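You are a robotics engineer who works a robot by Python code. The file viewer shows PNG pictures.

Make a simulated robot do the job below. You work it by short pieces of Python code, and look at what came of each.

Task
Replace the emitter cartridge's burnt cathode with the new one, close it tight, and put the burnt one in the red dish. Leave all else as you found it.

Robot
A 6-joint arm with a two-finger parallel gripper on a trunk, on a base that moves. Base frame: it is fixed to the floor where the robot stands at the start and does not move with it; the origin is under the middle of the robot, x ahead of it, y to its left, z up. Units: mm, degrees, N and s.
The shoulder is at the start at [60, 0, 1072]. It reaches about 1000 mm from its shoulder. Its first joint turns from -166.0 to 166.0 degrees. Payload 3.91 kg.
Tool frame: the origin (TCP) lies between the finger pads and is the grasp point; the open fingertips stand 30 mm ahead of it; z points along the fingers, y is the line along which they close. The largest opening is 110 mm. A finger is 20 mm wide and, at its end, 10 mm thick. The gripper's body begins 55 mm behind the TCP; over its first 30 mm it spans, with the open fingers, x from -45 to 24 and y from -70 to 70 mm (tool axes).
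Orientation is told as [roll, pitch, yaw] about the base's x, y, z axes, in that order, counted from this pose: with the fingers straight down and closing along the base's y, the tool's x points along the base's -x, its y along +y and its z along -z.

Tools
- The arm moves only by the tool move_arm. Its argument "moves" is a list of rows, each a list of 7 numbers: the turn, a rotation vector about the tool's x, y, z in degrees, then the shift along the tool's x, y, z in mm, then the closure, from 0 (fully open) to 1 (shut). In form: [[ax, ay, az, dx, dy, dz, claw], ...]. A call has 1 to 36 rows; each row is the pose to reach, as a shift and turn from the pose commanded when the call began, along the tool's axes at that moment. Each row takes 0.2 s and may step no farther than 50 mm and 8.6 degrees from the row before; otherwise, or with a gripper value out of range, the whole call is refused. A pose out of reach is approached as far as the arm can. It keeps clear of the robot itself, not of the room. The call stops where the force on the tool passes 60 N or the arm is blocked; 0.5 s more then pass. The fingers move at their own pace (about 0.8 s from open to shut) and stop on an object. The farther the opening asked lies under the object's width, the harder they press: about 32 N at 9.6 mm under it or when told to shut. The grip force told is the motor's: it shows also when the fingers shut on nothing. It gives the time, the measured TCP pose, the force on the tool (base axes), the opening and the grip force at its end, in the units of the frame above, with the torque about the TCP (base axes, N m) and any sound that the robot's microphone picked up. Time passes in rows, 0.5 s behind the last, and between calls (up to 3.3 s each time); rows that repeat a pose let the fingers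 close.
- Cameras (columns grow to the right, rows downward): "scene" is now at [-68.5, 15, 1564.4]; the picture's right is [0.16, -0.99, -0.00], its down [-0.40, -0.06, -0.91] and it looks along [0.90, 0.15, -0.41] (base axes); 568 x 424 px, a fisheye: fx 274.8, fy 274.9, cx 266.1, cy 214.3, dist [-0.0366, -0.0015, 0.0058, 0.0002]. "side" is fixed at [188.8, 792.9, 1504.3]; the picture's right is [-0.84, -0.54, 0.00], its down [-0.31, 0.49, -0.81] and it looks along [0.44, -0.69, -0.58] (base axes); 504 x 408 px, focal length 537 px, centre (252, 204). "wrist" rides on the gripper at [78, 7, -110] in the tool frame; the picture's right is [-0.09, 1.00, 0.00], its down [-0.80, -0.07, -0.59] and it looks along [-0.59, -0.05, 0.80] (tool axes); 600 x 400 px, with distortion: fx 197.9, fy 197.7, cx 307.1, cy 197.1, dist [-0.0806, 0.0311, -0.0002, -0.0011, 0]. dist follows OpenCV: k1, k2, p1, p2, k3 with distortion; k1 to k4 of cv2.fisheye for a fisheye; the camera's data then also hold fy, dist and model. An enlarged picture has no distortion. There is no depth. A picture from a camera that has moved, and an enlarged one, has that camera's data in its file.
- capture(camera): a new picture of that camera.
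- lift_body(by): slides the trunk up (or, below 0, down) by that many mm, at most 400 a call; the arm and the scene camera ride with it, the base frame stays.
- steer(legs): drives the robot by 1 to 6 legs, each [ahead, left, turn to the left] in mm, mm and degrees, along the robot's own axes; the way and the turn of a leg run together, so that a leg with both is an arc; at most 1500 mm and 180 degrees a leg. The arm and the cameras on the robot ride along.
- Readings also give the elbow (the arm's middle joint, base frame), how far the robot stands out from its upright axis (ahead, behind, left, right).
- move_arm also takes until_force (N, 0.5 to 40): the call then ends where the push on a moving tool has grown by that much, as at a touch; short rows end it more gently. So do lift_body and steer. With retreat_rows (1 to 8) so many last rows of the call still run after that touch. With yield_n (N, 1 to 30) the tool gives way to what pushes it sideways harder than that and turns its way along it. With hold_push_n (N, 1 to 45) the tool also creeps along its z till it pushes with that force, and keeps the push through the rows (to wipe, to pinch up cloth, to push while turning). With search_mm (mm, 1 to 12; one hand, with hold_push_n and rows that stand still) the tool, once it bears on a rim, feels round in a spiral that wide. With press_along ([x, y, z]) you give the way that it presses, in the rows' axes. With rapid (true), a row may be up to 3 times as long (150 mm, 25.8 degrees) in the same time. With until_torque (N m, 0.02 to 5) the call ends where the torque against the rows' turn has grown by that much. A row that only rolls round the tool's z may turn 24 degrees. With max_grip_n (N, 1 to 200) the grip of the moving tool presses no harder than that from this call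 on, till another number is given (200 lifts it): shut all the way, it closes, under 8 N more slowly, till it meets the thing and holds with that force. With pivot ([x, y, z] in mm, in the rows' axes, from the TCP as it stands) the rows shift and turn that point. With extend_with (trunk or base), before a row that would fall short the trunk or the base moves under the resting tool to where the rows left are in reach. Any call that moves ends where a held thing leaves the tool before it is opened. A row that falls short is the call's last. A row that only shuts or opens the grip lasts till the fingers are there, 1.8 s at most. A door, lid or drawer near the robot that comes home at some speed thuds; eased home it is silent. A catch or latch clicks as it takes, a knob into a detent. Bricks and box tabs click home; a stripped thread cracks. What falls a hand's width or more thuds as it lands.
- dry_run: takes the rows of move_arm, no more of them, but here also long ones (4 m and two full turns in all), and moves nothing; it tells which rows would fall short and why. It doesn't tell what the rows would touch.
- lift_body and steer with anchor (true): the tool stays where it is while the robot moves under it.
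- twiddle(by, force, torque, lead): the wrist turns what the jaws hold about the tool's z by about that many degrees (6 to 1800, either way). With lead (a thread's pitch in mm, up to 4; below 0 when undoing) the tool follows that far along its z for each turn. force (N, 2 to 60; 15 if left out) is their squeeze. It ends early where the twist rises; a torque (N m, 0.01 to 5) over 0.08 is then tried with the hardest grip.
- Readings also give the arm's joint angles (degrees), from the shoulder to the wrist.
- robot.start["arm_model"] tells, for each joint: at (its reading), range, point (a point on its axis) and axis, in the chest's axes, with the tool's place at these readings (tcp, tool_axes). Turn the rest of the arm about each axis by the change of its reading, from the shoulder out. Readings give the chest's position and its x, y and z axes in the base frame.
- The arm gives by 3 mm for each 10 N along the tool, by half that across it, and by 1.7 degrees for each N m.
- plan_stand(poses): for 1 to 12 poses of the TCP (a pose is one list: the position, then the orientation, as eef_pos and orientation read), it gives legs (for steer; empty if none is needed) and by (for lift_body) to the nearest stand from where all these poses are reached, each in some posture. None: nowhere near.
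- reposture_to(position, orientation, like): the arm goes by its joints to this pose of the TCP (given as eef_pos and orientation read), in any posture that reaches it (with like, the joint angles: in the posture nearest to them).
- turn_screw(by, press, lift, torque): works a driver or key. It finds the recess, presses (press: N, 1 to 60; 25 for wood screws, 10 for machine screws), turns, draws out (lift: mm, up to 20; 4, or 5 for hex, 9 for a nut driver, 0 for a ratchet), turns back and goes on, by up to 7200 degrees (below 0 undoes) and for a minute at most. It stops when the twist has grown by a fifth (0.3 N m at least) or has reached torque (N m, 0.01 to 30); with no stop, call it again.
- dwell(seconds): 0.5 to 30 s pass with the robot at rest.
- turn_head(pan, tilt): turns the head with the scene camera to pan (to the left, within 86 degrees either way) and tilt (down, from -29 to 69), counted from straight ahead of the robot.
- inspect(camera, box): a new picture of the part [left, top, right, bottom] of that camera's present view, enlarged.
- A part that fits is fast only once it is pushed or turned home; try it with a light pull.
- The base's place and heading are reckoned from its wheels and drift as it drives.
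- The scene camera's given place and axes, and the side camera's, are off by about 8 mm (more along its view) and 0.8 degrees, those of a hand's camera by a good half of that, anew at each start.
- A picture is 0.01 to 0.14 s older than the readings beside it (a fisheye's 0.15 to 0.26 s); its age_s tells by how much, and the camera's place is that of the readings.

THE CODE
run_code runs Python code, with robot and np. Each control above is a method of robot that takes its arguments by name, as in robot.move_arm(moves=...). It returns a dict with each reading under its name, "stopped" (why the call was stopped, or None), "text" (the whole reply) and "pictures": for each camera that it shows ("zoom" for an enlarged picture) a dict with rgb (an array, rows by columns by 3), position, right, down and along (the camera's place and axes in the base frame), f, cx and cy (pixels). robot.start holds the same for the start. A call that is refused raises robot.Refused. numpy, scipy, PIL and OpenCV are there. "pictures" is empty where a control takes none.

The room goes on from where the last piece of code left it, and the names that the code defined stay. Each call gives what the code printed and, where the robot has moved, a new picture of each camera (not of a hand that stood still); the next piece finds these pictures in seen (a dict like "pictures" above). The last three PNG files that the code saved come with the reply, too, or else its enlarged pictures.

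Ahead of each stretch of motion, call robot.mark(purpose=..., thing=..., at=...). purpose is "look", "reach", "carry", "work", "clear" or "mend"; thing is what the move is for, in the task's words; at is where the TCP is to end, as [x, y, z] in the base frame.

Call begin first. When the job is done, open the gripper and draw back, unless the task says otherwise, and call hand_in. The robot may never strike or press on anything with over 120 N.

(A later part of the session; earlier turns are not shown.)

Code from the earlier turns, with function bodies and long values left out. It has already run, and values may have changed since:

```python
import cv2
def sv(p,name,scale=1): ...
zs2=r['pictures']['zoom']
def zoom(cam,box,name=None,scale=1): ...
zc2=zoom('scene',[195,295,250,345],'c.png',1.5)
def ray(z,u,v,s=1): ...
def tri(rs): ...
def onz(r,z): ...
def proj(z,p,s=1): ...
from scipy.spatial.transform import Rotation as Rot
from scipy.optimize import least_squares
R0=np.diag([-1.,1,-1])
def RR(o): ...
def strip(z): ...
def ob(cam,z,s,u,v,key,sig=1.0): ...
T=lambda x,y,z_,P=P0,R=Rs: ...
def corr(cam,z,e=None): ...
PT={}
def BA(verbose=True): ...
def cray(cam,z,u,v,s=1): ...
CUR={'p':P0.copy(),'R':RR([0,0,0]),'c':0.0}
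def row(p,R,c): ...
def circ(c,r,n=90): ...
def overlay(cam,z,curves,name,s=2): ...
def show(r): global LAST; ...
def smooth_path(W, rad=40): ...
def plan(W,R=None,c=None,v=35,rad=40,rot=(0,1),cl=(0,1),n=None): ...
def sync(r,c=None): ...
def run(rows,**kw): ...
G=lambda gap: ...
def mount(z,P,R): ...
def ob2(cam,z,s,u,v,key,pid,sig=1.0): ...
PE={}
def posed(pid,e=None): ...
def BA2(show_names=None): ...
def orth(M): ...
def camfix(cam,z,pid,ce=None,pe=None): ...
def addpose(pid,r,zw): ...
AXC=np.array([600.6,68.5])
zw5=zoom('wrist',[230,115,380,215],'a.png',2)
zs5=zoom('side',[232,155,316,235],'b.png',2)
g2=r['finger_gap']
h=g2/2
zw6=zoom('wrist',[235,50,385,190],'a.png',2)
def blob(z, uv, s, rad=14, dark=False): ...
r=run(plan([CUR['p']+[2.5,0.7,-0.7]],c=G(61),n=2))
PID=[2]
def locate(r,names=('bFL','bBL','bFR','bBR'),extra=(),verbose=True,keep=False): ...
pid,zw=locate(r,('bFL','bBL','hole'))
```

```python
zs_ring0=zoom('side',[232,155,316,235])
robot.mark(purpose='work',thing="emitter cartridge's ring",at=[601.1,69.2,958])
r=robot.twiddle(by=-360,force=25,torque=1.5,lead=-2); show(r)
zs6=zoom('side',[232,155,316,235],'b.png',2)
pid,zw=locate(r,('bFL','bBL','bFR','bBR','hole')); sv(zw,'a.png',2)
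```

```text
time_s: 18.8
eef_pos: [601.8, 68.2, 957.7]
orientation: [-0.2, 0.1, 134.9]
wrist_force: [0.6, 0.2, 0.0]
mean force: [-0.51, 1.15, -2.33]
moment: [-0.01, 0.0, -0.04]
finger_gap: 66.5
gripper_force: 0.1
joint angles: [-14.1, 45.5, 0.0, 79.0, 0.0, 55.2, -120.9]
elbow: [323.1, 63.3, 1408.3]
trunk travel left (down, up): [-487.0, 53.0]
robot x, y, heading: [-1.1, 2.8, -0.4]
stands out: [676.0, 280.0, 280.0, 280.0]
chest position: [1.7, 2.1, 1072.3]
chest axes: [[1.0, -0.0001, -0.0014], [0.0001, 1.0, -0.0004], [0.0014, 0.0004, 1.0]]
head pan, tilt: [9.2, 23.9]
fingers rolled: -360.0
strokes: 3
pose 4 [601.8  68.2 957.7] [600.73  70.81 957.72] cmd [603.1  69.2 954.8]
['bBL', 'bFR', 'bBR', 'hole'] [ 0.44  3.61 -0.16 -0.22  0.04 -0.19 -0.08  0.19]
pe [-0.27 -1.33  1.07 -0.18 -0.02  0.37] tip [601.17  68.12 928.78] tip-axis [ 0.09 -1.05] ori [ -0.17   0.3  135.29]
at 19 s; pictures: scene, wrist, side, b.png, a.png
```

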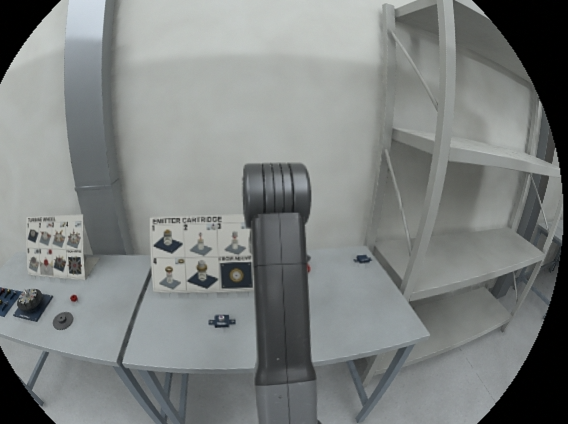

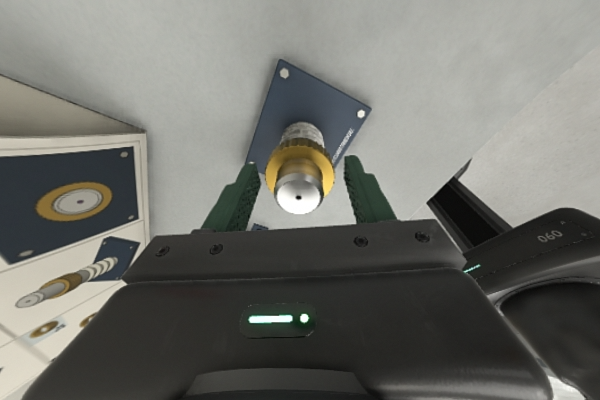

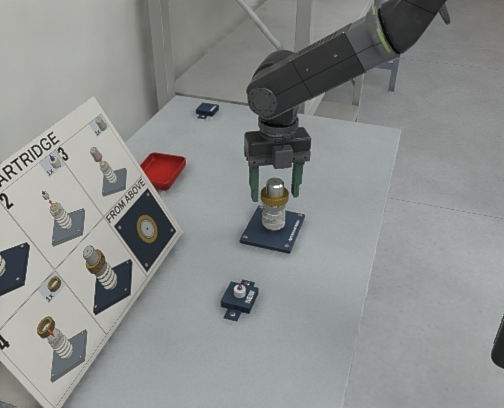

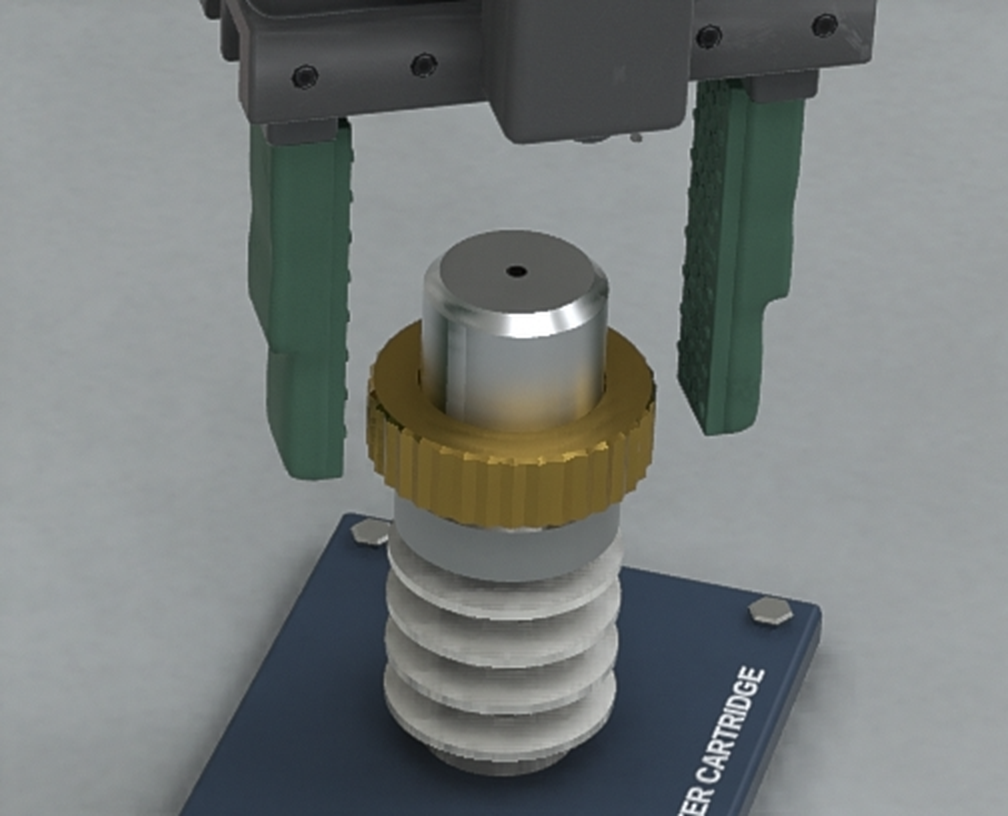

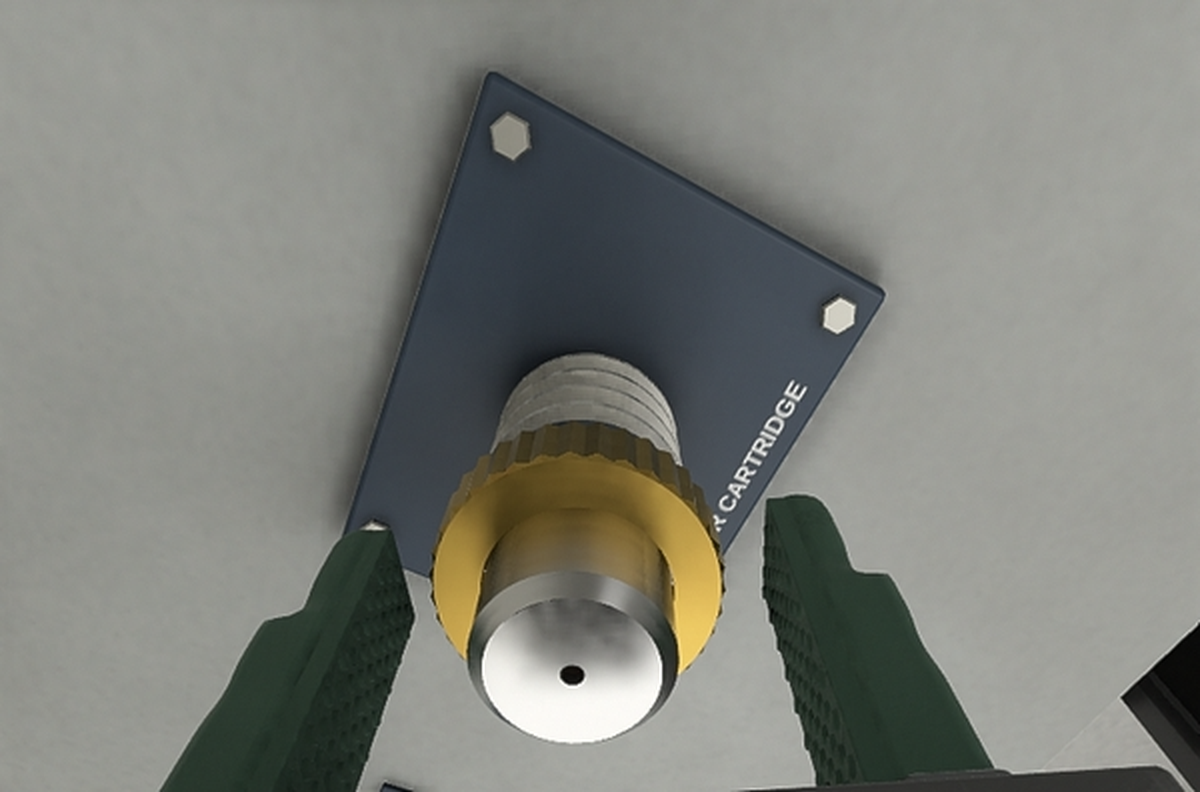

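```python
for k in('bFR','bBR','hole'):
    q=proj(camfix('wrist',strip(zw),pid),PT[k],3); b=blob(zw,q,3,42 if k!='hole' else 36,dark=(k=='hole')); ob2('wrist',zw,3,*b,k,pid,.5)
h=r['finger_gap']/2
for key,uv in [((-10,h,30),(704,436)),((-10,-h,30),(343,476))]: ob2('side',zs6,2,*uv,key,pid,1)
BA2(['hole','tip'])
def ringbot(z):
    a=z['rgb'].astype(float); y=(a[...,0]-a[...,2])[:,235:275].mean(1); i=np.where(y>25)[0].max(); return i+(y[i]-25)/(y[i]-y[i+1])
zz=corr('side',strip(zs6)); k=(proj(zz,[590,92,925])-proj(zz,[590,92,926]))[1]
print('rise',(ringbot(zs_ring0)-ringbot(zs6))/k)
robot.mark(purpose='work',thing="emitter cartridge's ring",at=[601.1,69.2,965])
r=robot.twiddle(by=-1800,force=20,lead=-1.5); show(r)
zs7=zoom('side',[232,155,316,235],'b.png',2); print('rise',(ringbot(zs_ring0)-ringbot(zs7))/k)
pid,zw=locate(r,('bFL','bBL','bFR','bBR','hole')); sv(zw,'a.png',2)
```

```text
scene [ 1.82  9.78  6.27 -0.48  0.21 -0.25] [2.93 2.1  1.7  0.13 0.18 0.13]
side [-1.89  2.12  8.94  0.15  0.02 -0.75] [2.32 2.58 2.5  0.15 0.13 0.09]
wrist [ 4.37  0.69  4.7  -0.23  0.01 -0.26] [0.34 0.36 0.4  0.13 0.11 0.1 ]
pose 0 [ 0.59  0.67 -0.75  0.05 -0.1   0.02] TCP [ 408.59 -282.9  1153.98] tip [ 408.58 -282.91 1123.98]
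pose 1 [-0.11  1.1  -0.77  0.07  0.04 -0.03] TCP [ 602.29   71.27 1014.59] tip [602.11  71.21 984.59]
pose 2 [-0.32 -0.83  1.   -0.01  0.01 -0.1 ] TCP [598.27  68.9  956.5 ] tip [598.08  68.83 926.5 ]
pose 4 [-0.15 -0.84  0.81 -0.05 -0.03  0.05] TCP [601.12  68.66 958.53] tip [601.29  68.68 928.53]
hole [601.09  69.65 962.74] [0.47 0.55 0.56]
tip [550.06 261.48 886.6 ] [0.7  0.8  0.77]
rms 0.5849193533664835
 big side [-10.  -36.6  30. ] 1 [-1.52 -2.46]
 big side [10.  36.6 30. ] 1 [ 1.5  -0.08]
 big side [-10.  -36.6  30. ] 2 [-0.59 -1.68]
 big side [-10.   -33.25  30.  ] 4 [ 1.63 -0.03]
rise 1.3659391366839235
time_s: 67.6
eef_pos: [602.5, 68.6, 966.1]
orientation: [0.3, -0.7, 164.8]
wrist_force: [0.6, -0.4, -1.4]
moment: [-0.01, -0.02, 0.03]
finger_gap: 51.8
gripper_force: 18.5
joint angles: [-14.1, 45.2, 0.0, 78.0, 0.1, 57.4, -150.8]
elbow: [319.9, 66.2, 1413.8]
trunk travel left (down, up): [-487.0, 53.0]
robot x, y, heading: [-1.1, 2.8, -0.4]
stands out: [704.0, 280.0, 280.0, 280.0]
chest position: [1.8, 2.2, 1072.3]
chest axes: [[1.0, 0.0, -0.0015], [0.0, 1.0, -0.0004], [0.0015, 0.0004, 1.0]]
head pan, tilt: [9.2, 23.9]
fingers rolled: -1110.0
strokes: 7
stopped: it has come off its thread and is still held
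rise 8.777548359363594
pose 5 [602.5  68.6 966.1] [601.37  70.5  965.85] cmd [603.1  69.2 954.8]
['bFL', 'bBL', 'bFR', 'bBR', 'hole'] [  6.48 -11.7    0.12   0.11  -0.05   0.05  -0.02  -0.11  -0.06   0.  ]
pe [-0.09 -0.39 -0.35 -0.06  0.01  0.07] tip [601.49  69.09 935.63] tip-axis [ 0.39 -0.56] ori [  0.3   -0.63 164.93]
at 68 s; pictures: scene, wrist, side, b.png, a.png
```

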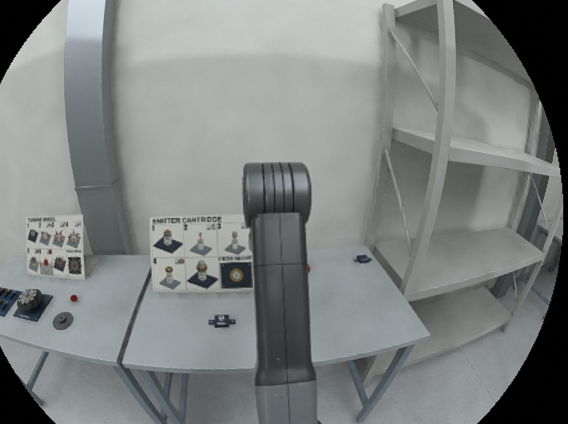

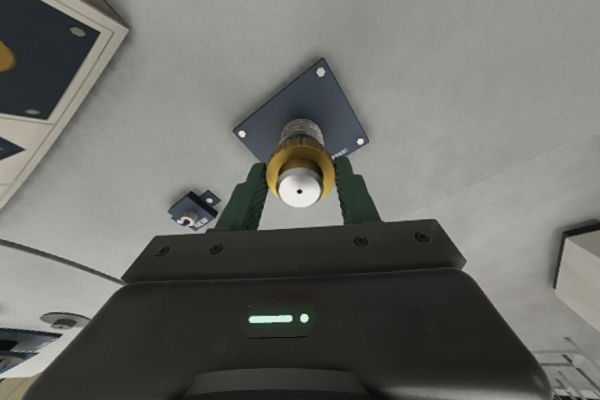

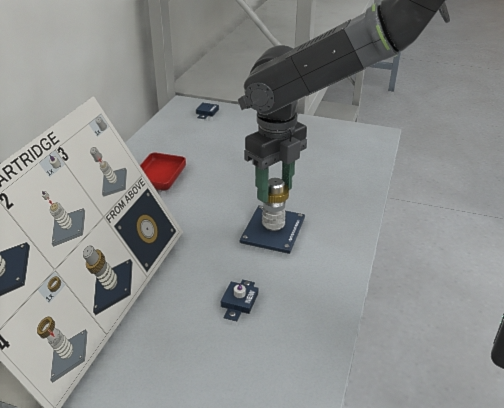

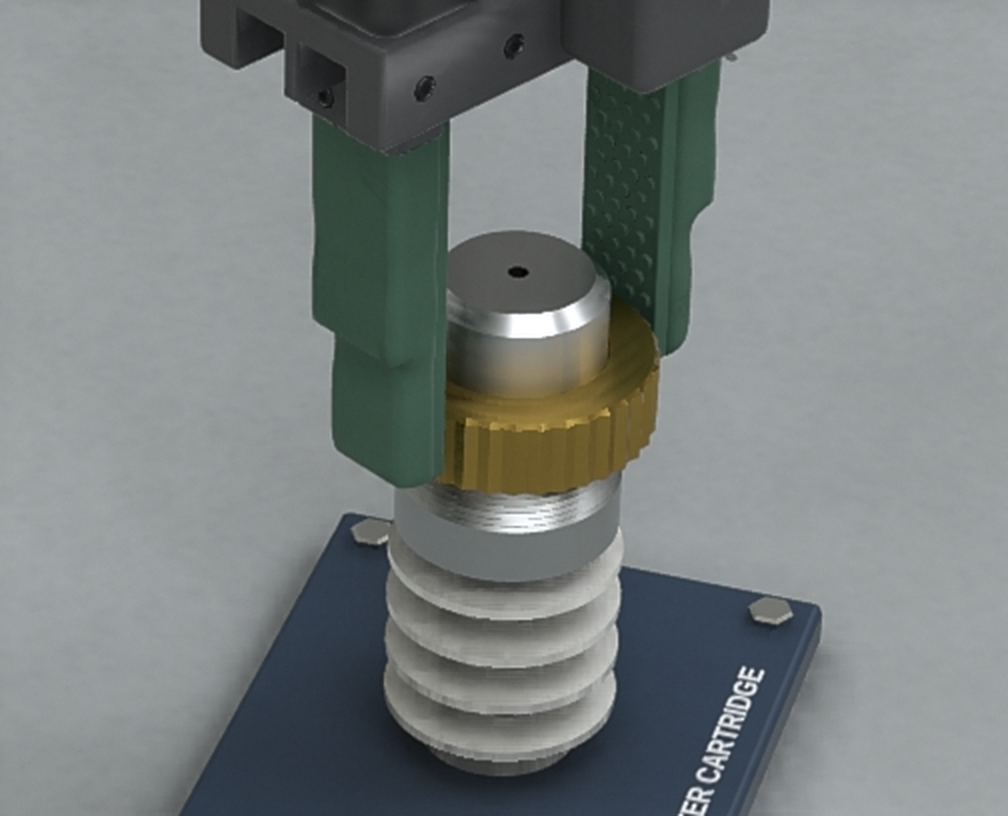

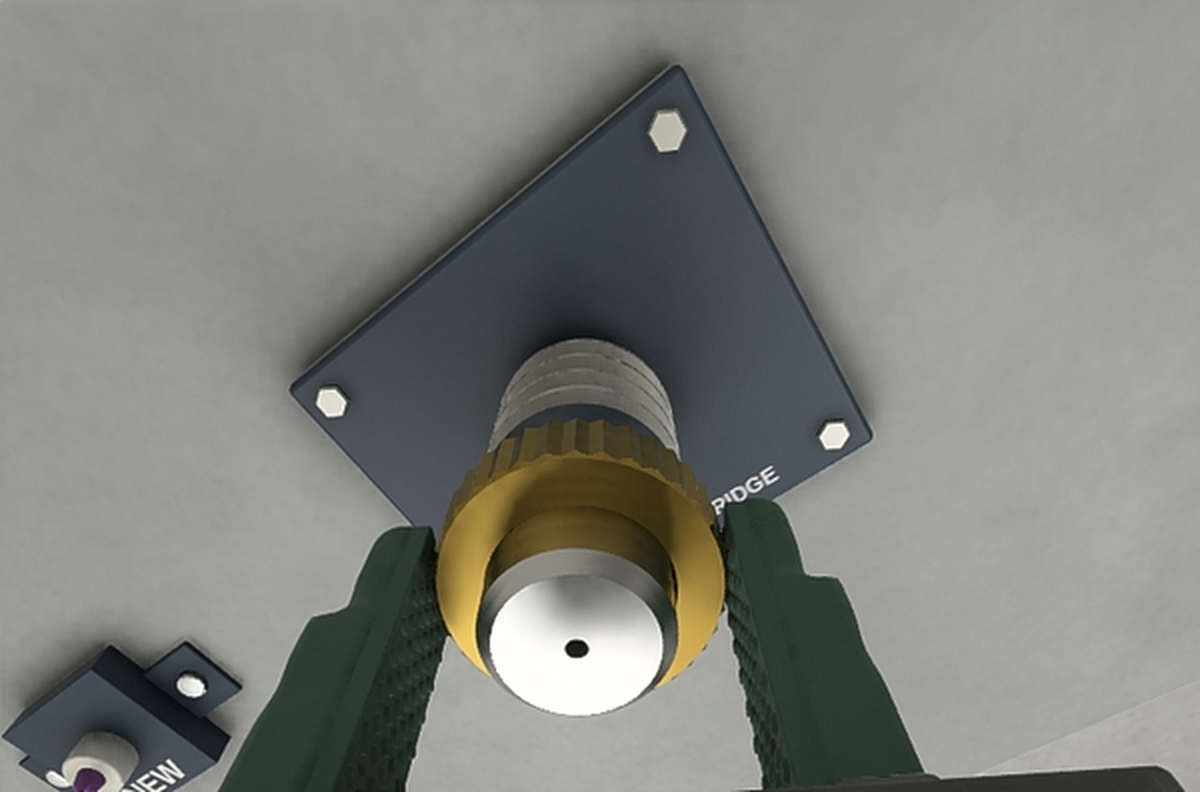

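```python
for k_ in('bFR','bBR','bBL'):
    q=proj(camfix('wrist',strip(zw),pid),PT[k_],3); b=blob(zw,q,3,42); ob2('wrist',zw,3,*b,k_,pid,.5)
zw_ringheld=zw; pid_ringheld=pid
CUR['p']=np.array([602.,69.3,965.8]); CUR['R']=RR([0.15,-0.3,165]); CUR['c']=G(45)
robot.mark(purpose='carry',thing="emitter cartridge's ring",at=[601.5,69.5,1010])
r=run(plan([[601.7,69.7,1010]],v=9))
zs8=zoom('side',[232,135,316,215],'b.png',2)
pid,zw=locate(r,('bFL','bBL','bFR','bBR','hole')); sv(zw,'a.png',2)
```

```text
time_s: 69.5
eef_pos: [602.0, 70.0, 1010.8]
orientation: [0.3, -0.7, 164.8]
wrist_force: [0.5, 0.0, -0.8]
moment: [0.0, 0.0, 0.0]
finger_gap: 51.8
gripper_force: 19.2
joint angles: [-14.1, 41.4, 0.0, 76.0, 0.1, 63.1, -150.7]
elbow: [298.6, 58.2, 1428.5]
joints allow a turn about the tool's z of: [320.0, -20.0]
trunk travel left (down, up): [-487.0, 53.0]
robot x, y, heading: [-1.1, 2.8, -0.4]
stands out: [704.0, 280.0, 280.0, 280.0]
chest position: [1.7, 2.1, 1072.3]
chest axes: [[1.0, 0.0, -0.0014], [0.0, 1.0, -0.0004], [0.0014, 0.0004, 1.0]]
head pan, tilt: [9.2, 23.9]
cmd [ 601.7   69.7 1010. ] err [0.3 0.3 0.8]
pose 6 [ 602.    70.  1010.8] [ 600.15   71.3  1011.2 ] cmd [ 601.7   69.7 1010. ]
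['bBL', 'bFR', 'bBR'] [ 0.17  0.08 -0.03 -0.07 -0.07 -0.09]
pe [ 0.61 -0.97 -0.58 -0.04 -0.03  0.08] tip [601.36  69.62 980.42] tip-axis [ 0.27 -0.03] ori [  0.28  -0.55 164.92]
at 69 s; pictures: scene, wrist, side, b.png, a.png
```

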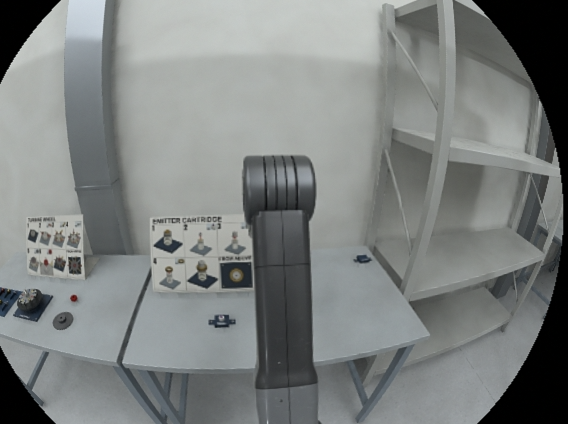

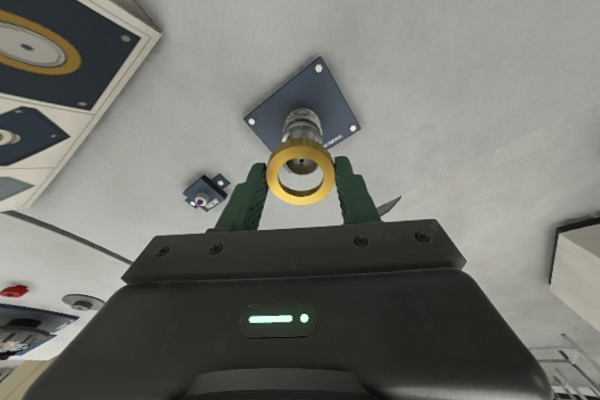

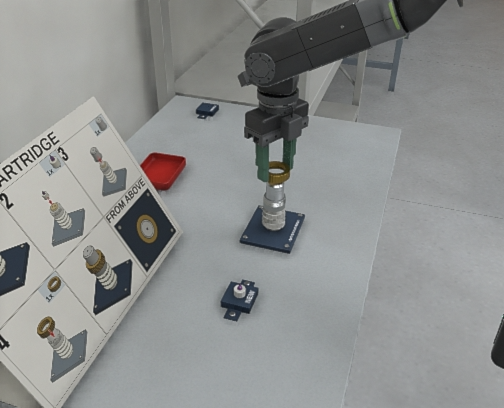

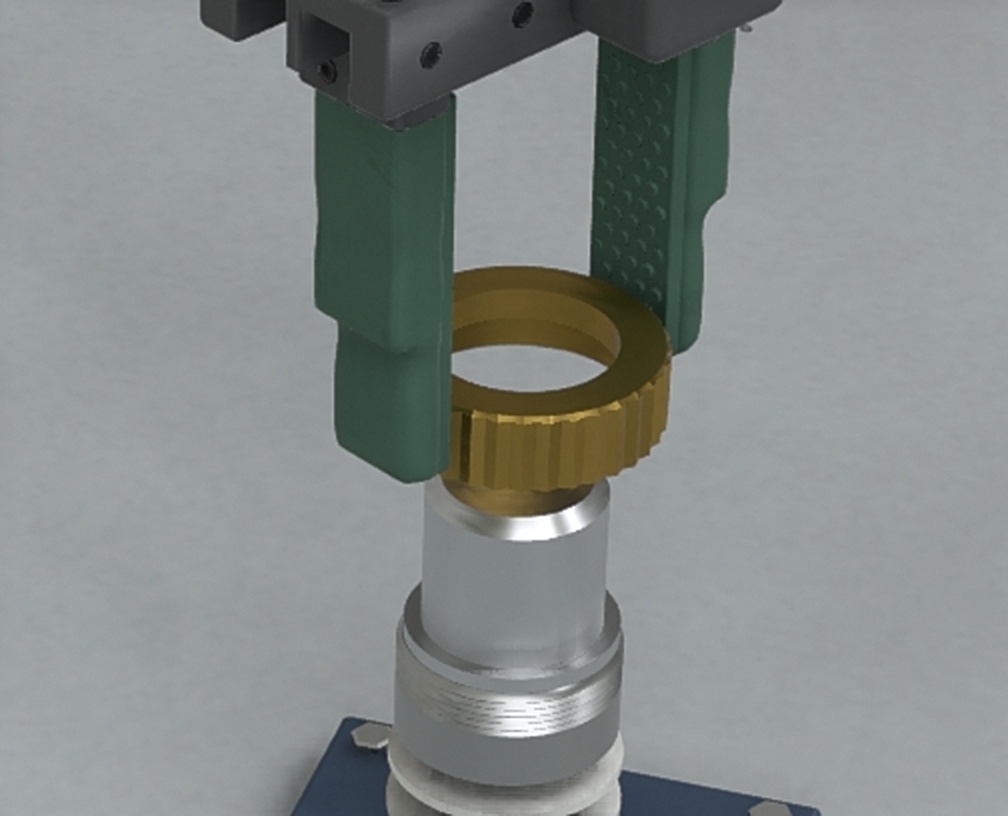

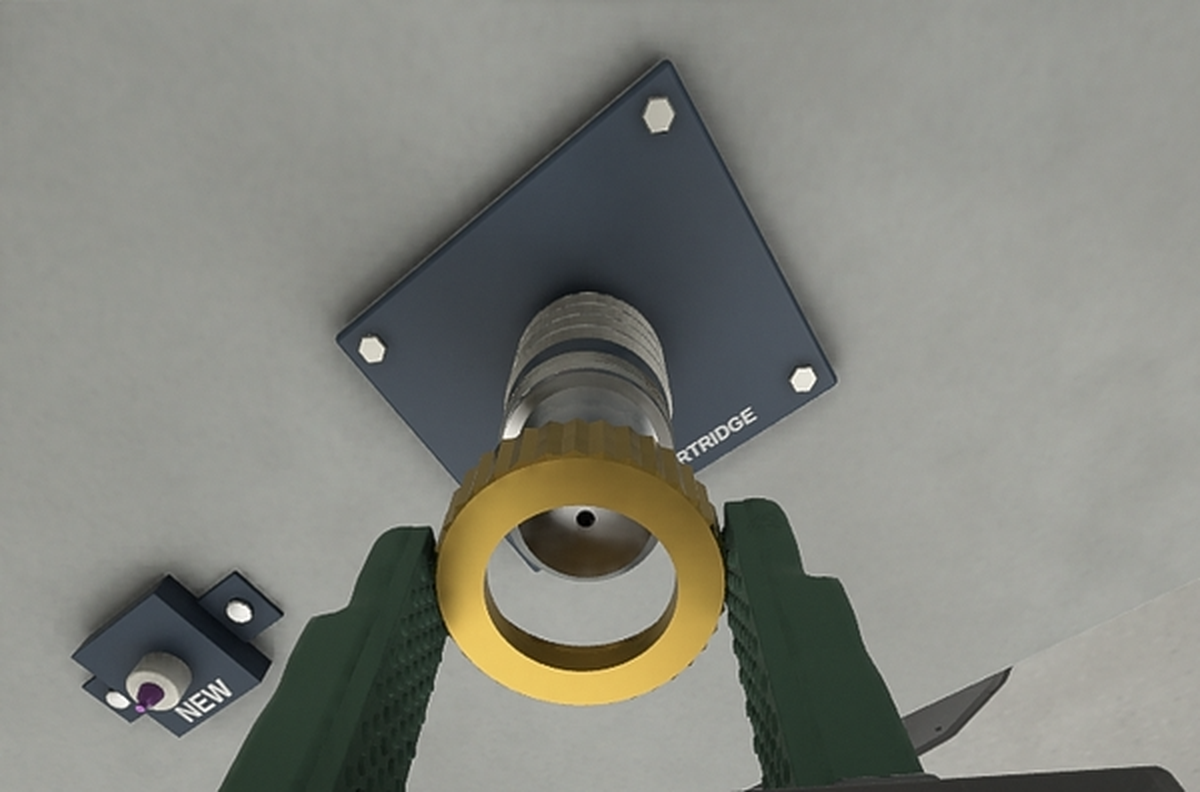

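```python
for k_ in('bFR','bBR','bBL'):
    q=proj(camfix('wrist',strip(zw),pid),PT[k_],3); b=blob(zw,q,3,42); ob2('wrist',zw,3,*b,k_,pid,.5)
zw_new6=zoom('wrist',[172,162,242,222]); pid6=pid
zs_capseat=zoom('side',[232,155,316,235])
print('table', tri([cray('scene',zc2,341,515,1.5),cray('side',zs2,305,315)]))
CUR['R']=RR([0.28,-0.6,164.9])
RINGP=np.array([545,-75.])
robot.mark(purpose='carry',thing="emitter cartridge's ring",at=[545,-75,882])
r=run(plan([[*RINGP,1010],[*RINGP,890]],RR([0,0,60]),v=35,rad=75))
r=run(plan([[*RINGP,878]],n=5),until_force=3)
zs9=zoom('side',[270,130,354,214],'b.png',2)
```

```text
table (array([520.16, 279.23, 849.71]), [0.1, 0.1])
time_s: 73.9
eef_pos: [547.2, -75.1, 892.1]
orientation: [0.1, 0.0, 60.0]
wrist_force: [0.0, -0.7, -0.6]
moment: [0.0, -0.01, -0.02]
finger_gap: 51.8
gripper_force: 19.2
joint angles: [1.2, 47.6, 0.0, 90.6, 0.2, 41.7, -61.4]
elbow: [345.7, -5.7, 1402.4]
joints allow a turn about the tool's z of: [230.0, -110.0]
trunk travel left (down, up): [-487.0, 53.0]
robot x, y, heading: [-1.1, 2.8, -0.4]
stands out: [607.0, 280.0, 280.0, 280.0]
chest position: [1.8, 1.6, 1072.3]
chest axes: [[1.0, 0.0, -0.0015], [0.0, 1.0, 0.0001], [0.0015, -0.0001, 1.0]]
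head pan, tilt: [9.2, 23.9]
cmd [545. -75. 890.] err [ 2.2 -0.1  2.1]
time_s: 75.3
eef_pos: [546.6, -75.9, 883.0]
orientation: [0.2, -0.1, 60.2]
wrist_force: [0.1, 0.4, -0.7]
moment: [0.0, -0.02, 0.02]
finger_gap: 51.8
gripper_force: 18.5
joint angles: [1.3, 48.5, 0.0, 90.7, 0.2, 40.7, -61.6]
elbow: [350.2, -6.2, 1394.3]
joints allow a turn about the tool's z of: [230.0, -110.0]
trunk travel left (down, up): [-487.0, 53.0]
robot x, y, heading: [-1.1, 2.8, -0.4]
stands out: [607.0, 280.0, 280.0, 280.0]
chest position: [2.1, -0.7, 1072.7]
chest axes: [[1.0, 0.0, -0.0015], [0.0, 1.0, 0.0001], [0.0015, -0.0001, 1.0]]
head pan, tilt: [9.2, 23.9]
stopped in row 5: the force on the tool changed by as much as was asked; the commanded pose now lies on the row's line, as far along as the tool got
cmd [546.6 -75.9 883. ] err [0. 0. 0.]
at 75 s; pictures: scene, wrist, side, b.png
```

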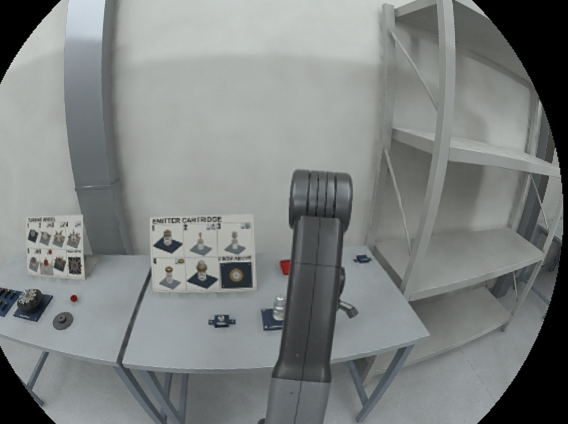

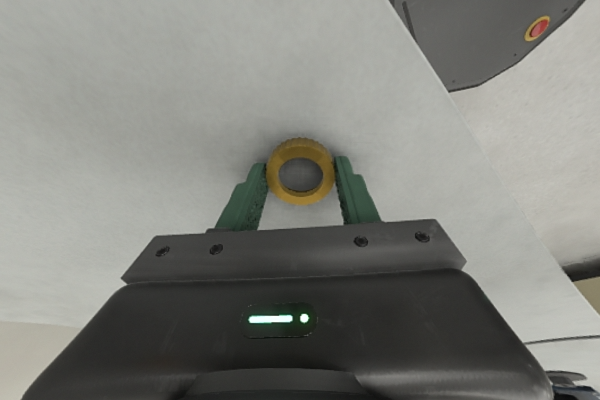

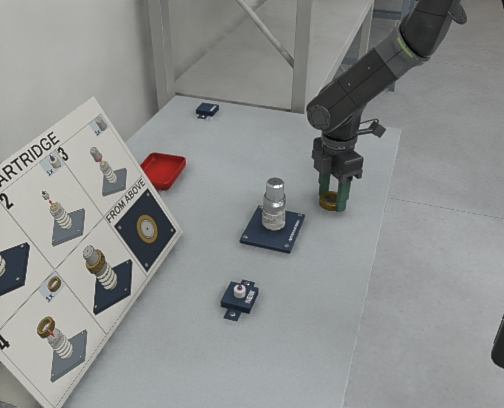

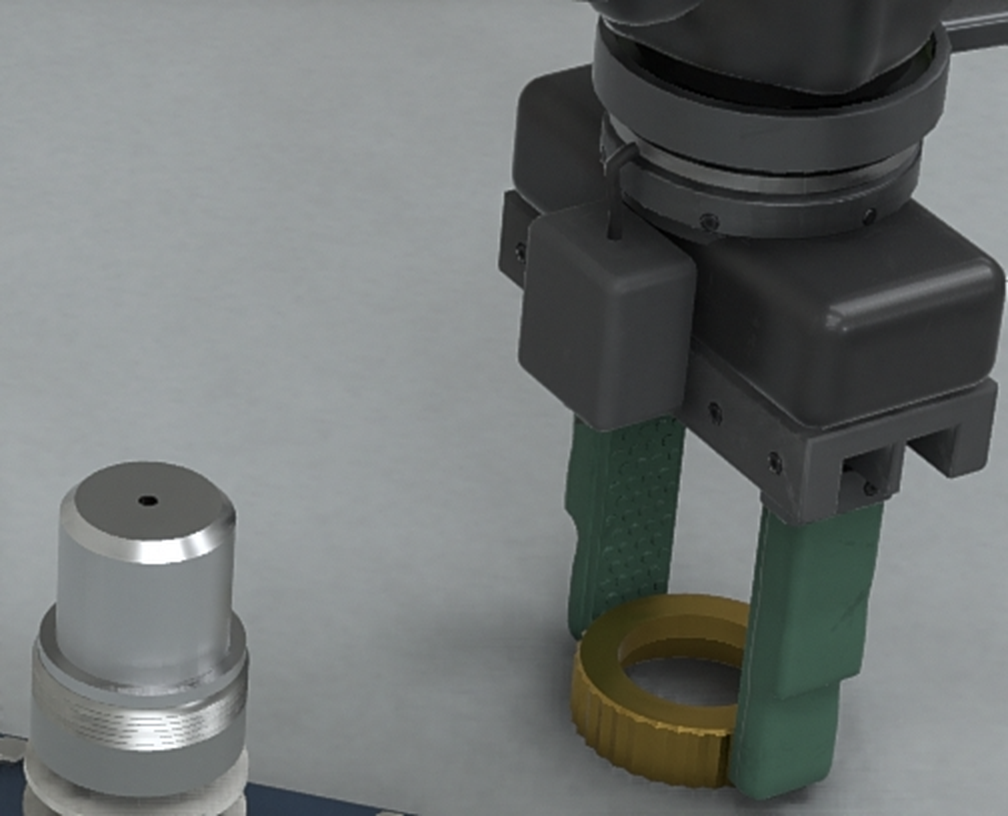

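```python
RING_SET=(np.array(r['eef_pos']),r['orientation'])
CUR['p']=np.array([546,-75.3,882.5]); CUR['R']=RR([0,0,60])
robot.mark(purpose='clear',thing="emitter cartridge's ring",at=[546,-75.3,883])
r=run([(CUR['p'],CUR['R'],G(66))])
robot.mark(purpose='reach',thing="emitter cartridge's cap",at=[601.1,69.6,972])
rows=plan([[546,-75.3,1025],[601.3,69.6,1025],[601.3,69.6,972]],RR([0,0,-45]),G(50),v=35,rad=[100,32],rot=(0.07,0.9),cl=(.2,.7)); print(len(rows))
r=run(rows)
pid,zw=locate(r,('bFL','bBL','bFR','hole')); sv(zw,'a.png',2)
```

```text
time_s: 76.2
eef_pos: [546.5, -76.2, 883.4]
orientation: [0.2, -0.1, 60.2]
wrist_force: [-0.1, -0.1, 0.1]
mean force: [0.36, -0.02, -0.33]
moment: [0.01, 0.02, 0.01]
finger_gap: 66.0
gripper_force: 0.1
joint angles: [1.3, 48.5, 0.0, 90.7, 0.2, 40.8, -61.6]
elbow: [348.5, -3.1, 1392.4]
joints allow a turn about the tool's z of: [230.0, -110.0]
trunk travel left (down, up): [-487.0, 53.0]
robot x, y, heading: [-1.1, 2.8, -0.4]
stands out: [607.0, 280.0, 280.0, 280.0]
chest position: [2.0, -0.6, 1072.8]
chest axes: [[1.0, 0.0, -0.0014], [0.0, 1.0, 0.0001], [0.0014, -0.0001, 1.0]]
head pan, tilt: [9.2, 23.9]
cmd [546.  -75.3 882.5] err [ 0.5 -0.9  0.9]
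25
time_s: 81.3
eef_pos: [601.0, 69.9, 972.4]
orientation: [0.0, 0.1, -45.0]
wrist_force: [-0.1, 0.1, -0.2]
moment: [0.06, 0.03, 0.05]
finger_gap: 51.8
gripper_force: 0.0
joint angles: [-14.2, 44.3, 0.0, 78.2, 0.0, 57.6, 59.3]
elbow: [316.8, 64.4, 1414.1]
joints allow a turn about the tool's z of: [110.0, -230.0]
trunk travel left (down, up): [-487.0, 53.0]
robot x, y, heading: [-1.1, 2.8, -0.4]
stands out: [659.0, 280.0, 280.0, 280.0]
chest position: [0.7, 1.1, 1072.8]
chest axes: [[1.0, 0.0, -0.0015], [0.0, 1.0, -0.0004], [0.0015, 0.0004, 1.0]]
head pan, tilt: [9.2, 23.9]
cmd [601.3  69.6 972. ] err [-0.3  0.3  0.4]
pose 7 [601.   69.9 972.4] [601.48  70.45 974.03] cmd [601.3  69.6 972. ]
['bFL', 'bBL', 'bFR', 'hole'] [-0.12 -0.15 -0.09  0.15 -0.08  0.01  0.23 -0.01]
pe [-0.15  0.62  0.17 -0.09  0.16 -0.02] tip [600.95  70.73 943.38] tip-axis [-0.14  1.09] ori [ -0.29   0.11 -45.04]
at 81 s; pictures: scene, wrist, side, a.png
```

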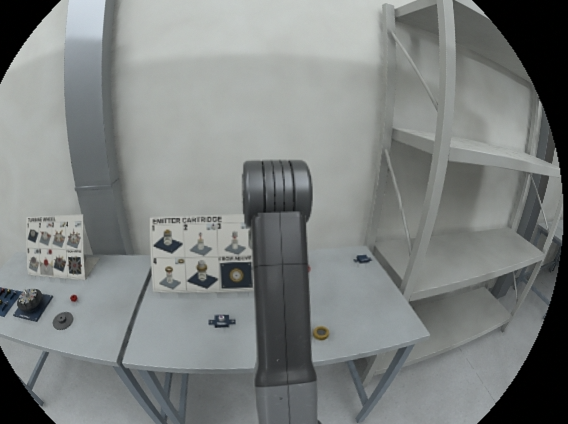

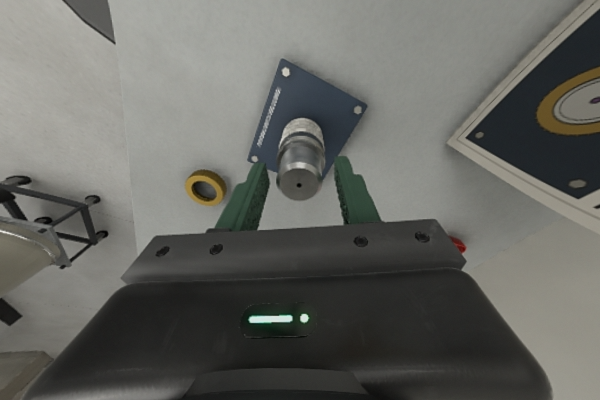

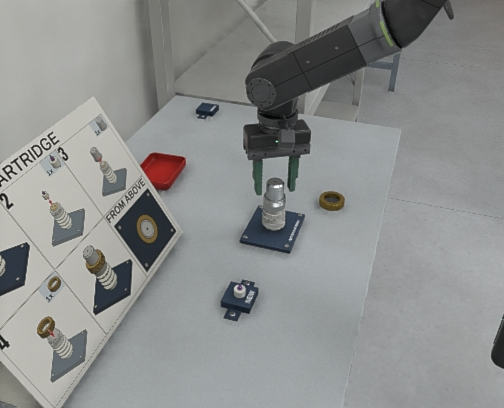

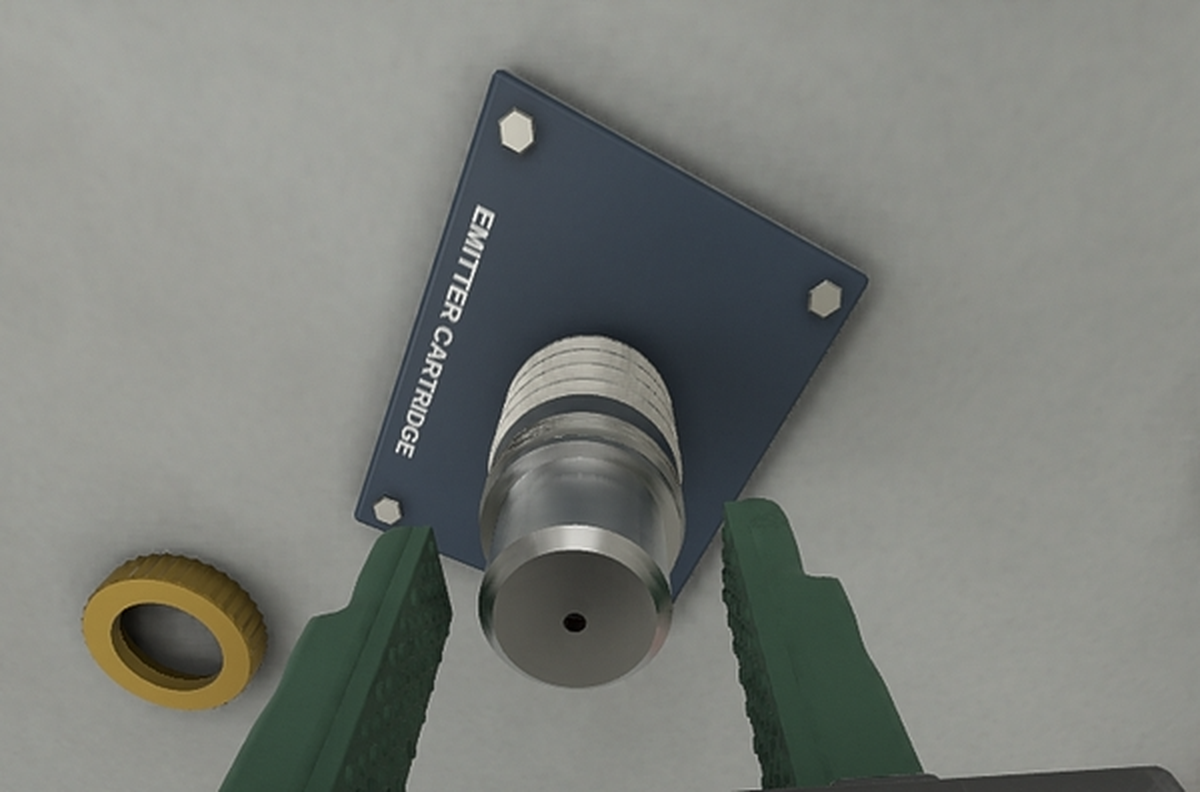

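```python
for k_ in('bFL','bBL','bFR'):
    q=proj(camfix('wrist',strip(zw),pid),PT[k_],3); b=blob(zw,q,3,42); ob2('wrist',zw,3,*b,k_,pid,.5)
zw_ring7=zoom('wrist',[175,160,240,215]); pid7=pid
p=CUR['p']+[0,-0.8,-2]
r=run([(p,CUR['R'],G(42)),(p,CUR['R'],1.0)],max_grip_n=15)
pid,zw_capheld=locate(r,('bFL','bBL','bFR')); pid_capheld=pid
robot.mark(purpose='carry',thing="emitter cartridge's cap",at=[601.1,69.6,1016])
r=run(plan([CUR['p']+[0,0,45]],v=10))
zs10=zoom('side',[232,150,316,230],'b.png',2)
pid,zw=locate(r,('bFL','bBL','bFR'),keep=True); sv(zw,'a.png',2)
```

```text
time_s: 83.1
eef_pos: [601.3, 68.9, 971.1]
orientation: [0.0, -0.1, -45.0]
wrist_force: [3.0, -0.1, 2.3]
moment: [0.04, -0.03, -0.03]
finger_gap: 33.1
gripper_force: 12.3
joint angles: [-14.1, 44.4, 0.0, 78.5, -0.2, 57.0, 59.2]
elbow: [317.4, 65.7, 1413.8]
joints allow a turn about the tool's z of: [110.0, -230.0]
trunk travel left (down, up): [-487.0, 53.0]
robot x, y, heading: [-1.1, 2.8, -0.4]
stands out: [659.0, 280.0, 280.0, 280.0]
chest position: [0.9, 1.0, 1072.8]
chest axes: [[1.0, 0.0, -0.0016], [0.0, 1.0, -0.0004], [0.0016, 0.0004, 1.0]]
head pan, tilt: [9.2, 23.9]
cmd [601.3  68.8 970. ] err [0.  0.1 1.1]
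pose 8 [601.3  68.9 971.1] [602.64  69.41 970.27] cmd [601.3  68.8 970. ]
['bFL', 'bBL', 'bFR'] [-0.   -0.13 -0.05  0.08  0.    0.06]
pe [-0.76 -0.24  0.28 -0.02  0.03 -0.02] tip [601.18  68.87 940.96] tip-axis [ 0.09 -0.78] ori [ -0.1   -0.03 -44.98]
time_s: 84.9
eef_pos: [601.0, 70.0, 1015.7]
orientation: [-0.1, -0.1, -45.0]
wrist_force: [0.1, -0.9, -1.0]
moment: [-0.01, 0.0, 0.0]
finger_gap: 32.5
gripper_force: 12.0
joint angles: [-14.2, 40.8, 0.0, 76.5, -0.1, 62.7, 59.2]
elbow: [296.0, 58.7, 1429.8]
joints allow a turn about the tool's z of: [110.0, -230.0]
trunk travel left (down, up): [-487.0, 53.0]
robot x, y, heading: [-1.1, 2.8, -0.4]
stands out: [658.0, 280.0, 280.0, 280.0]
chest position: [0.6, 1.0, 1072.8]
chest axes: [[1.0, 0.0, -0.0014], [0.0, 1.0, -0.0004], [0.0014, 0.0004, 1.0]]
head pan, tilt: [9.2, 23.9]
cmd [ 601.3   68.8 1015. ] err [-0.3  1.2  0.7]
pose 9 [ 601.    70.  1015.7] [ 600.97   69.85 1014.13] cmd [ 601.3   68.8 1015. ]
['bFL', 'bBL'] [ 0.04 -0.07 -0.1   0.07]
pe [-0.38 -0.42 -0.12 -0.03  0.02 -0.03] tip [600.56  69.4  984.79] tip-axis [-0.53 -0.25] ori [ -0.19  -0.08 -45.  ]
at 85 s; pictures: scene, wrist, side, b.png, a.png
```

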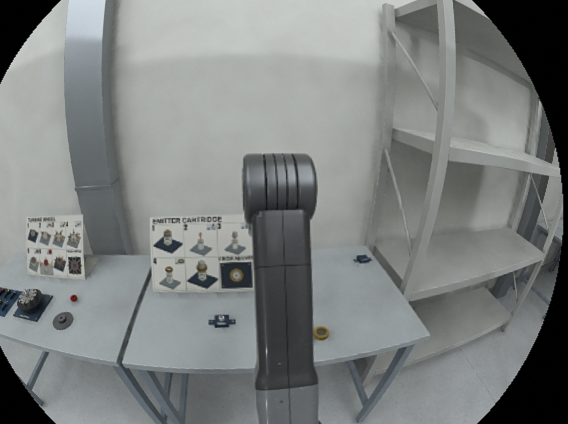

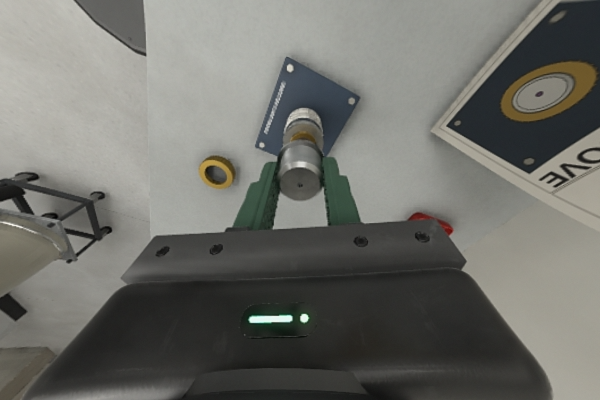

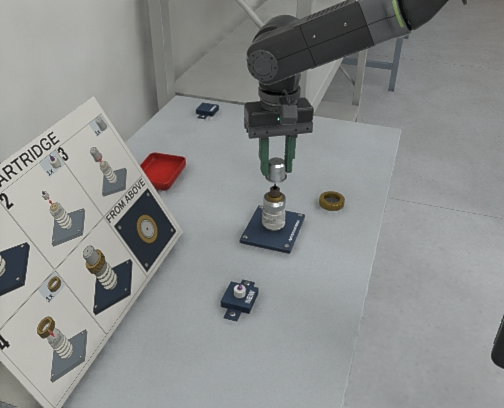

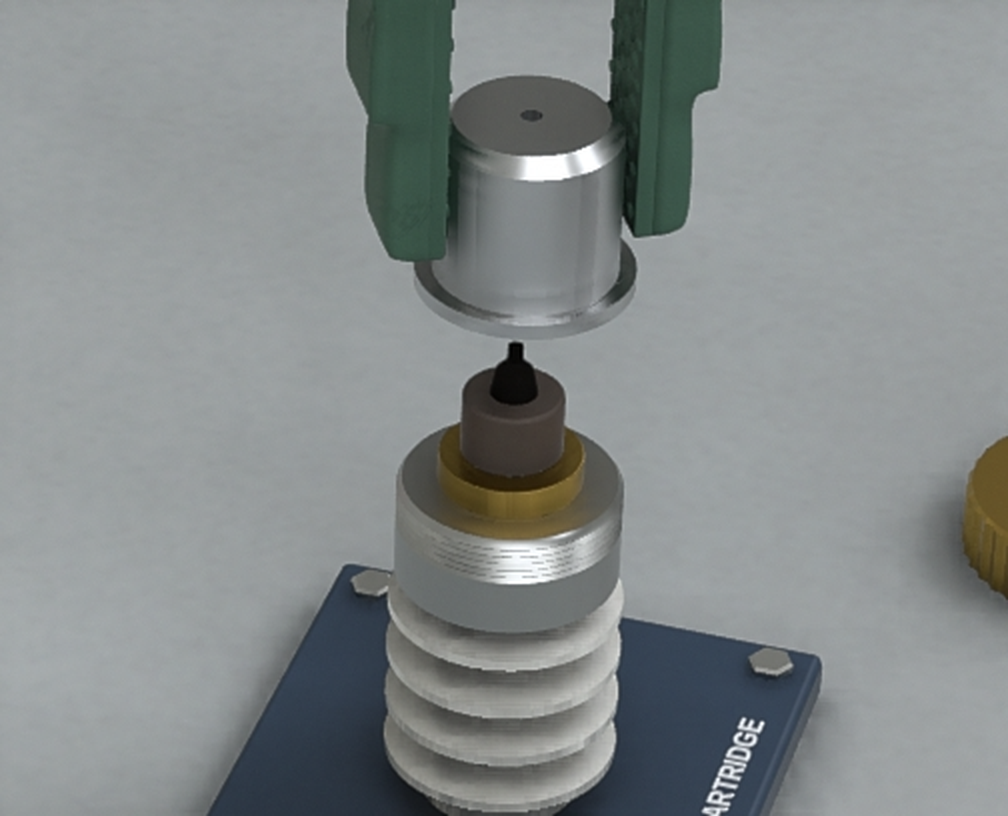

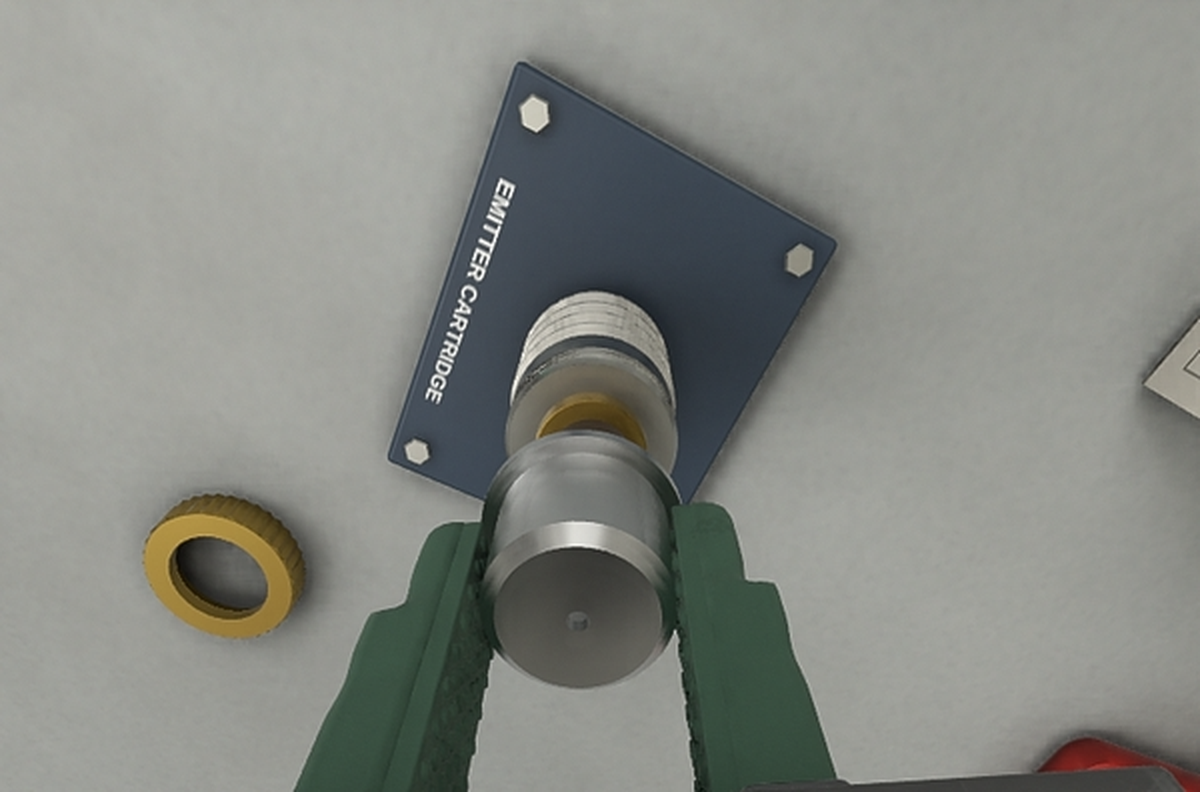

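```python
ax=PT['hole'][:2]
cs=[circ([*ax,931],21),circ([*ax,936],13.3),circ([*ax,948],9.4),circ([*ax,936],9.4),[[*ax,959.5]]]
overlay('side',zs10,cs,'c.png')
zs_old=zs10
robot.mark(purpose='carry',thing="emitter cartridge's cap",at=[658,-85,889])
r=run(plan([[658,-85,1015],[658,-85,896]],v=35,rad=80))
r=run(plan([[658,-85,884]],n=5),until_force=3)
zs9=zoom('side',[245,125,329,209],'b.png',2)
```

```text
time_s: 87.4
eef_pos: [658.0, -86.3, 897.8]
orientation: [-0.1, -0.1, -45.0]
wrist_force: [-0.5, 0.5, -1.2]
moment: [-0.02, 0.0, -0.01]
finger_gap: 32.5
gripper_force: 12.6
joint angles: [1.9, 56.7, 0.0, 68.0, -0.1, 55.2, 43.2]
elbow: [392.1, -11.3, 1347.6]
joints allow a turn about the tool's z of: [130.0, -210.0]
trunk travel left (down, up): [-487.0, 53.0]
robot x, y, heading: [-1.1, 2.8, -0.4]
stands out: [715.0, 280.0, 280.0, 280.0]
chest position: [1.9, -0.0, 1071.7]
chest axes: [[1.0, 0.0, -0.0019], [0.0, 1.0, 0.0002], [0.0019, -0.0002, 1.0]]
head pan, tilt: [9.2, 23.9]
cmd [658. -85. 896.] err [ 0.  -1.3  1.8]
time_s: 88.8
eef_pos: [658.1, -86.0, 892.0]
orientation: [-0.1, -0.1, -45.0]
wrist_force: [0.4, 0.2, -0.7]
moment: [0.02, 0.01, 0.0]
finger_gap: 32.5
gripper_force: 12.9
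joint angles: [1.9, 57.2, 0.0, 68.2, -0.1, 54.5, 43.2]
elbow: [393.3, -11.1, 1347.6]
joints allow a turn about the tool's z of: [130.0, -210.0]
trunk travel left (down, up): [-487.0, 53.0]
robot x, y, heading: [-1.1, 2.8, -0.4]
stands out: [715.0, 280.0, 280.0, 280.0]
chest position: [1.9, 0.1, 1071.6]
chest axes: [[1.0, 0.0, -0.0018], [0.0, 1.0, 0.0001], [0.0018, -0.0001, 1.0]]
head pan, tilt: [9.2, 23.9]
stopped in row 4: the force on the tool changed by as much as was asked; the commanded pose now lies on the row's line, as far along as the tool got
cmd [658.1 -86.  892. ] err [0. 0. 0.]
at 89 s; pictures: scene, wrist, side, c.png, b.png
```

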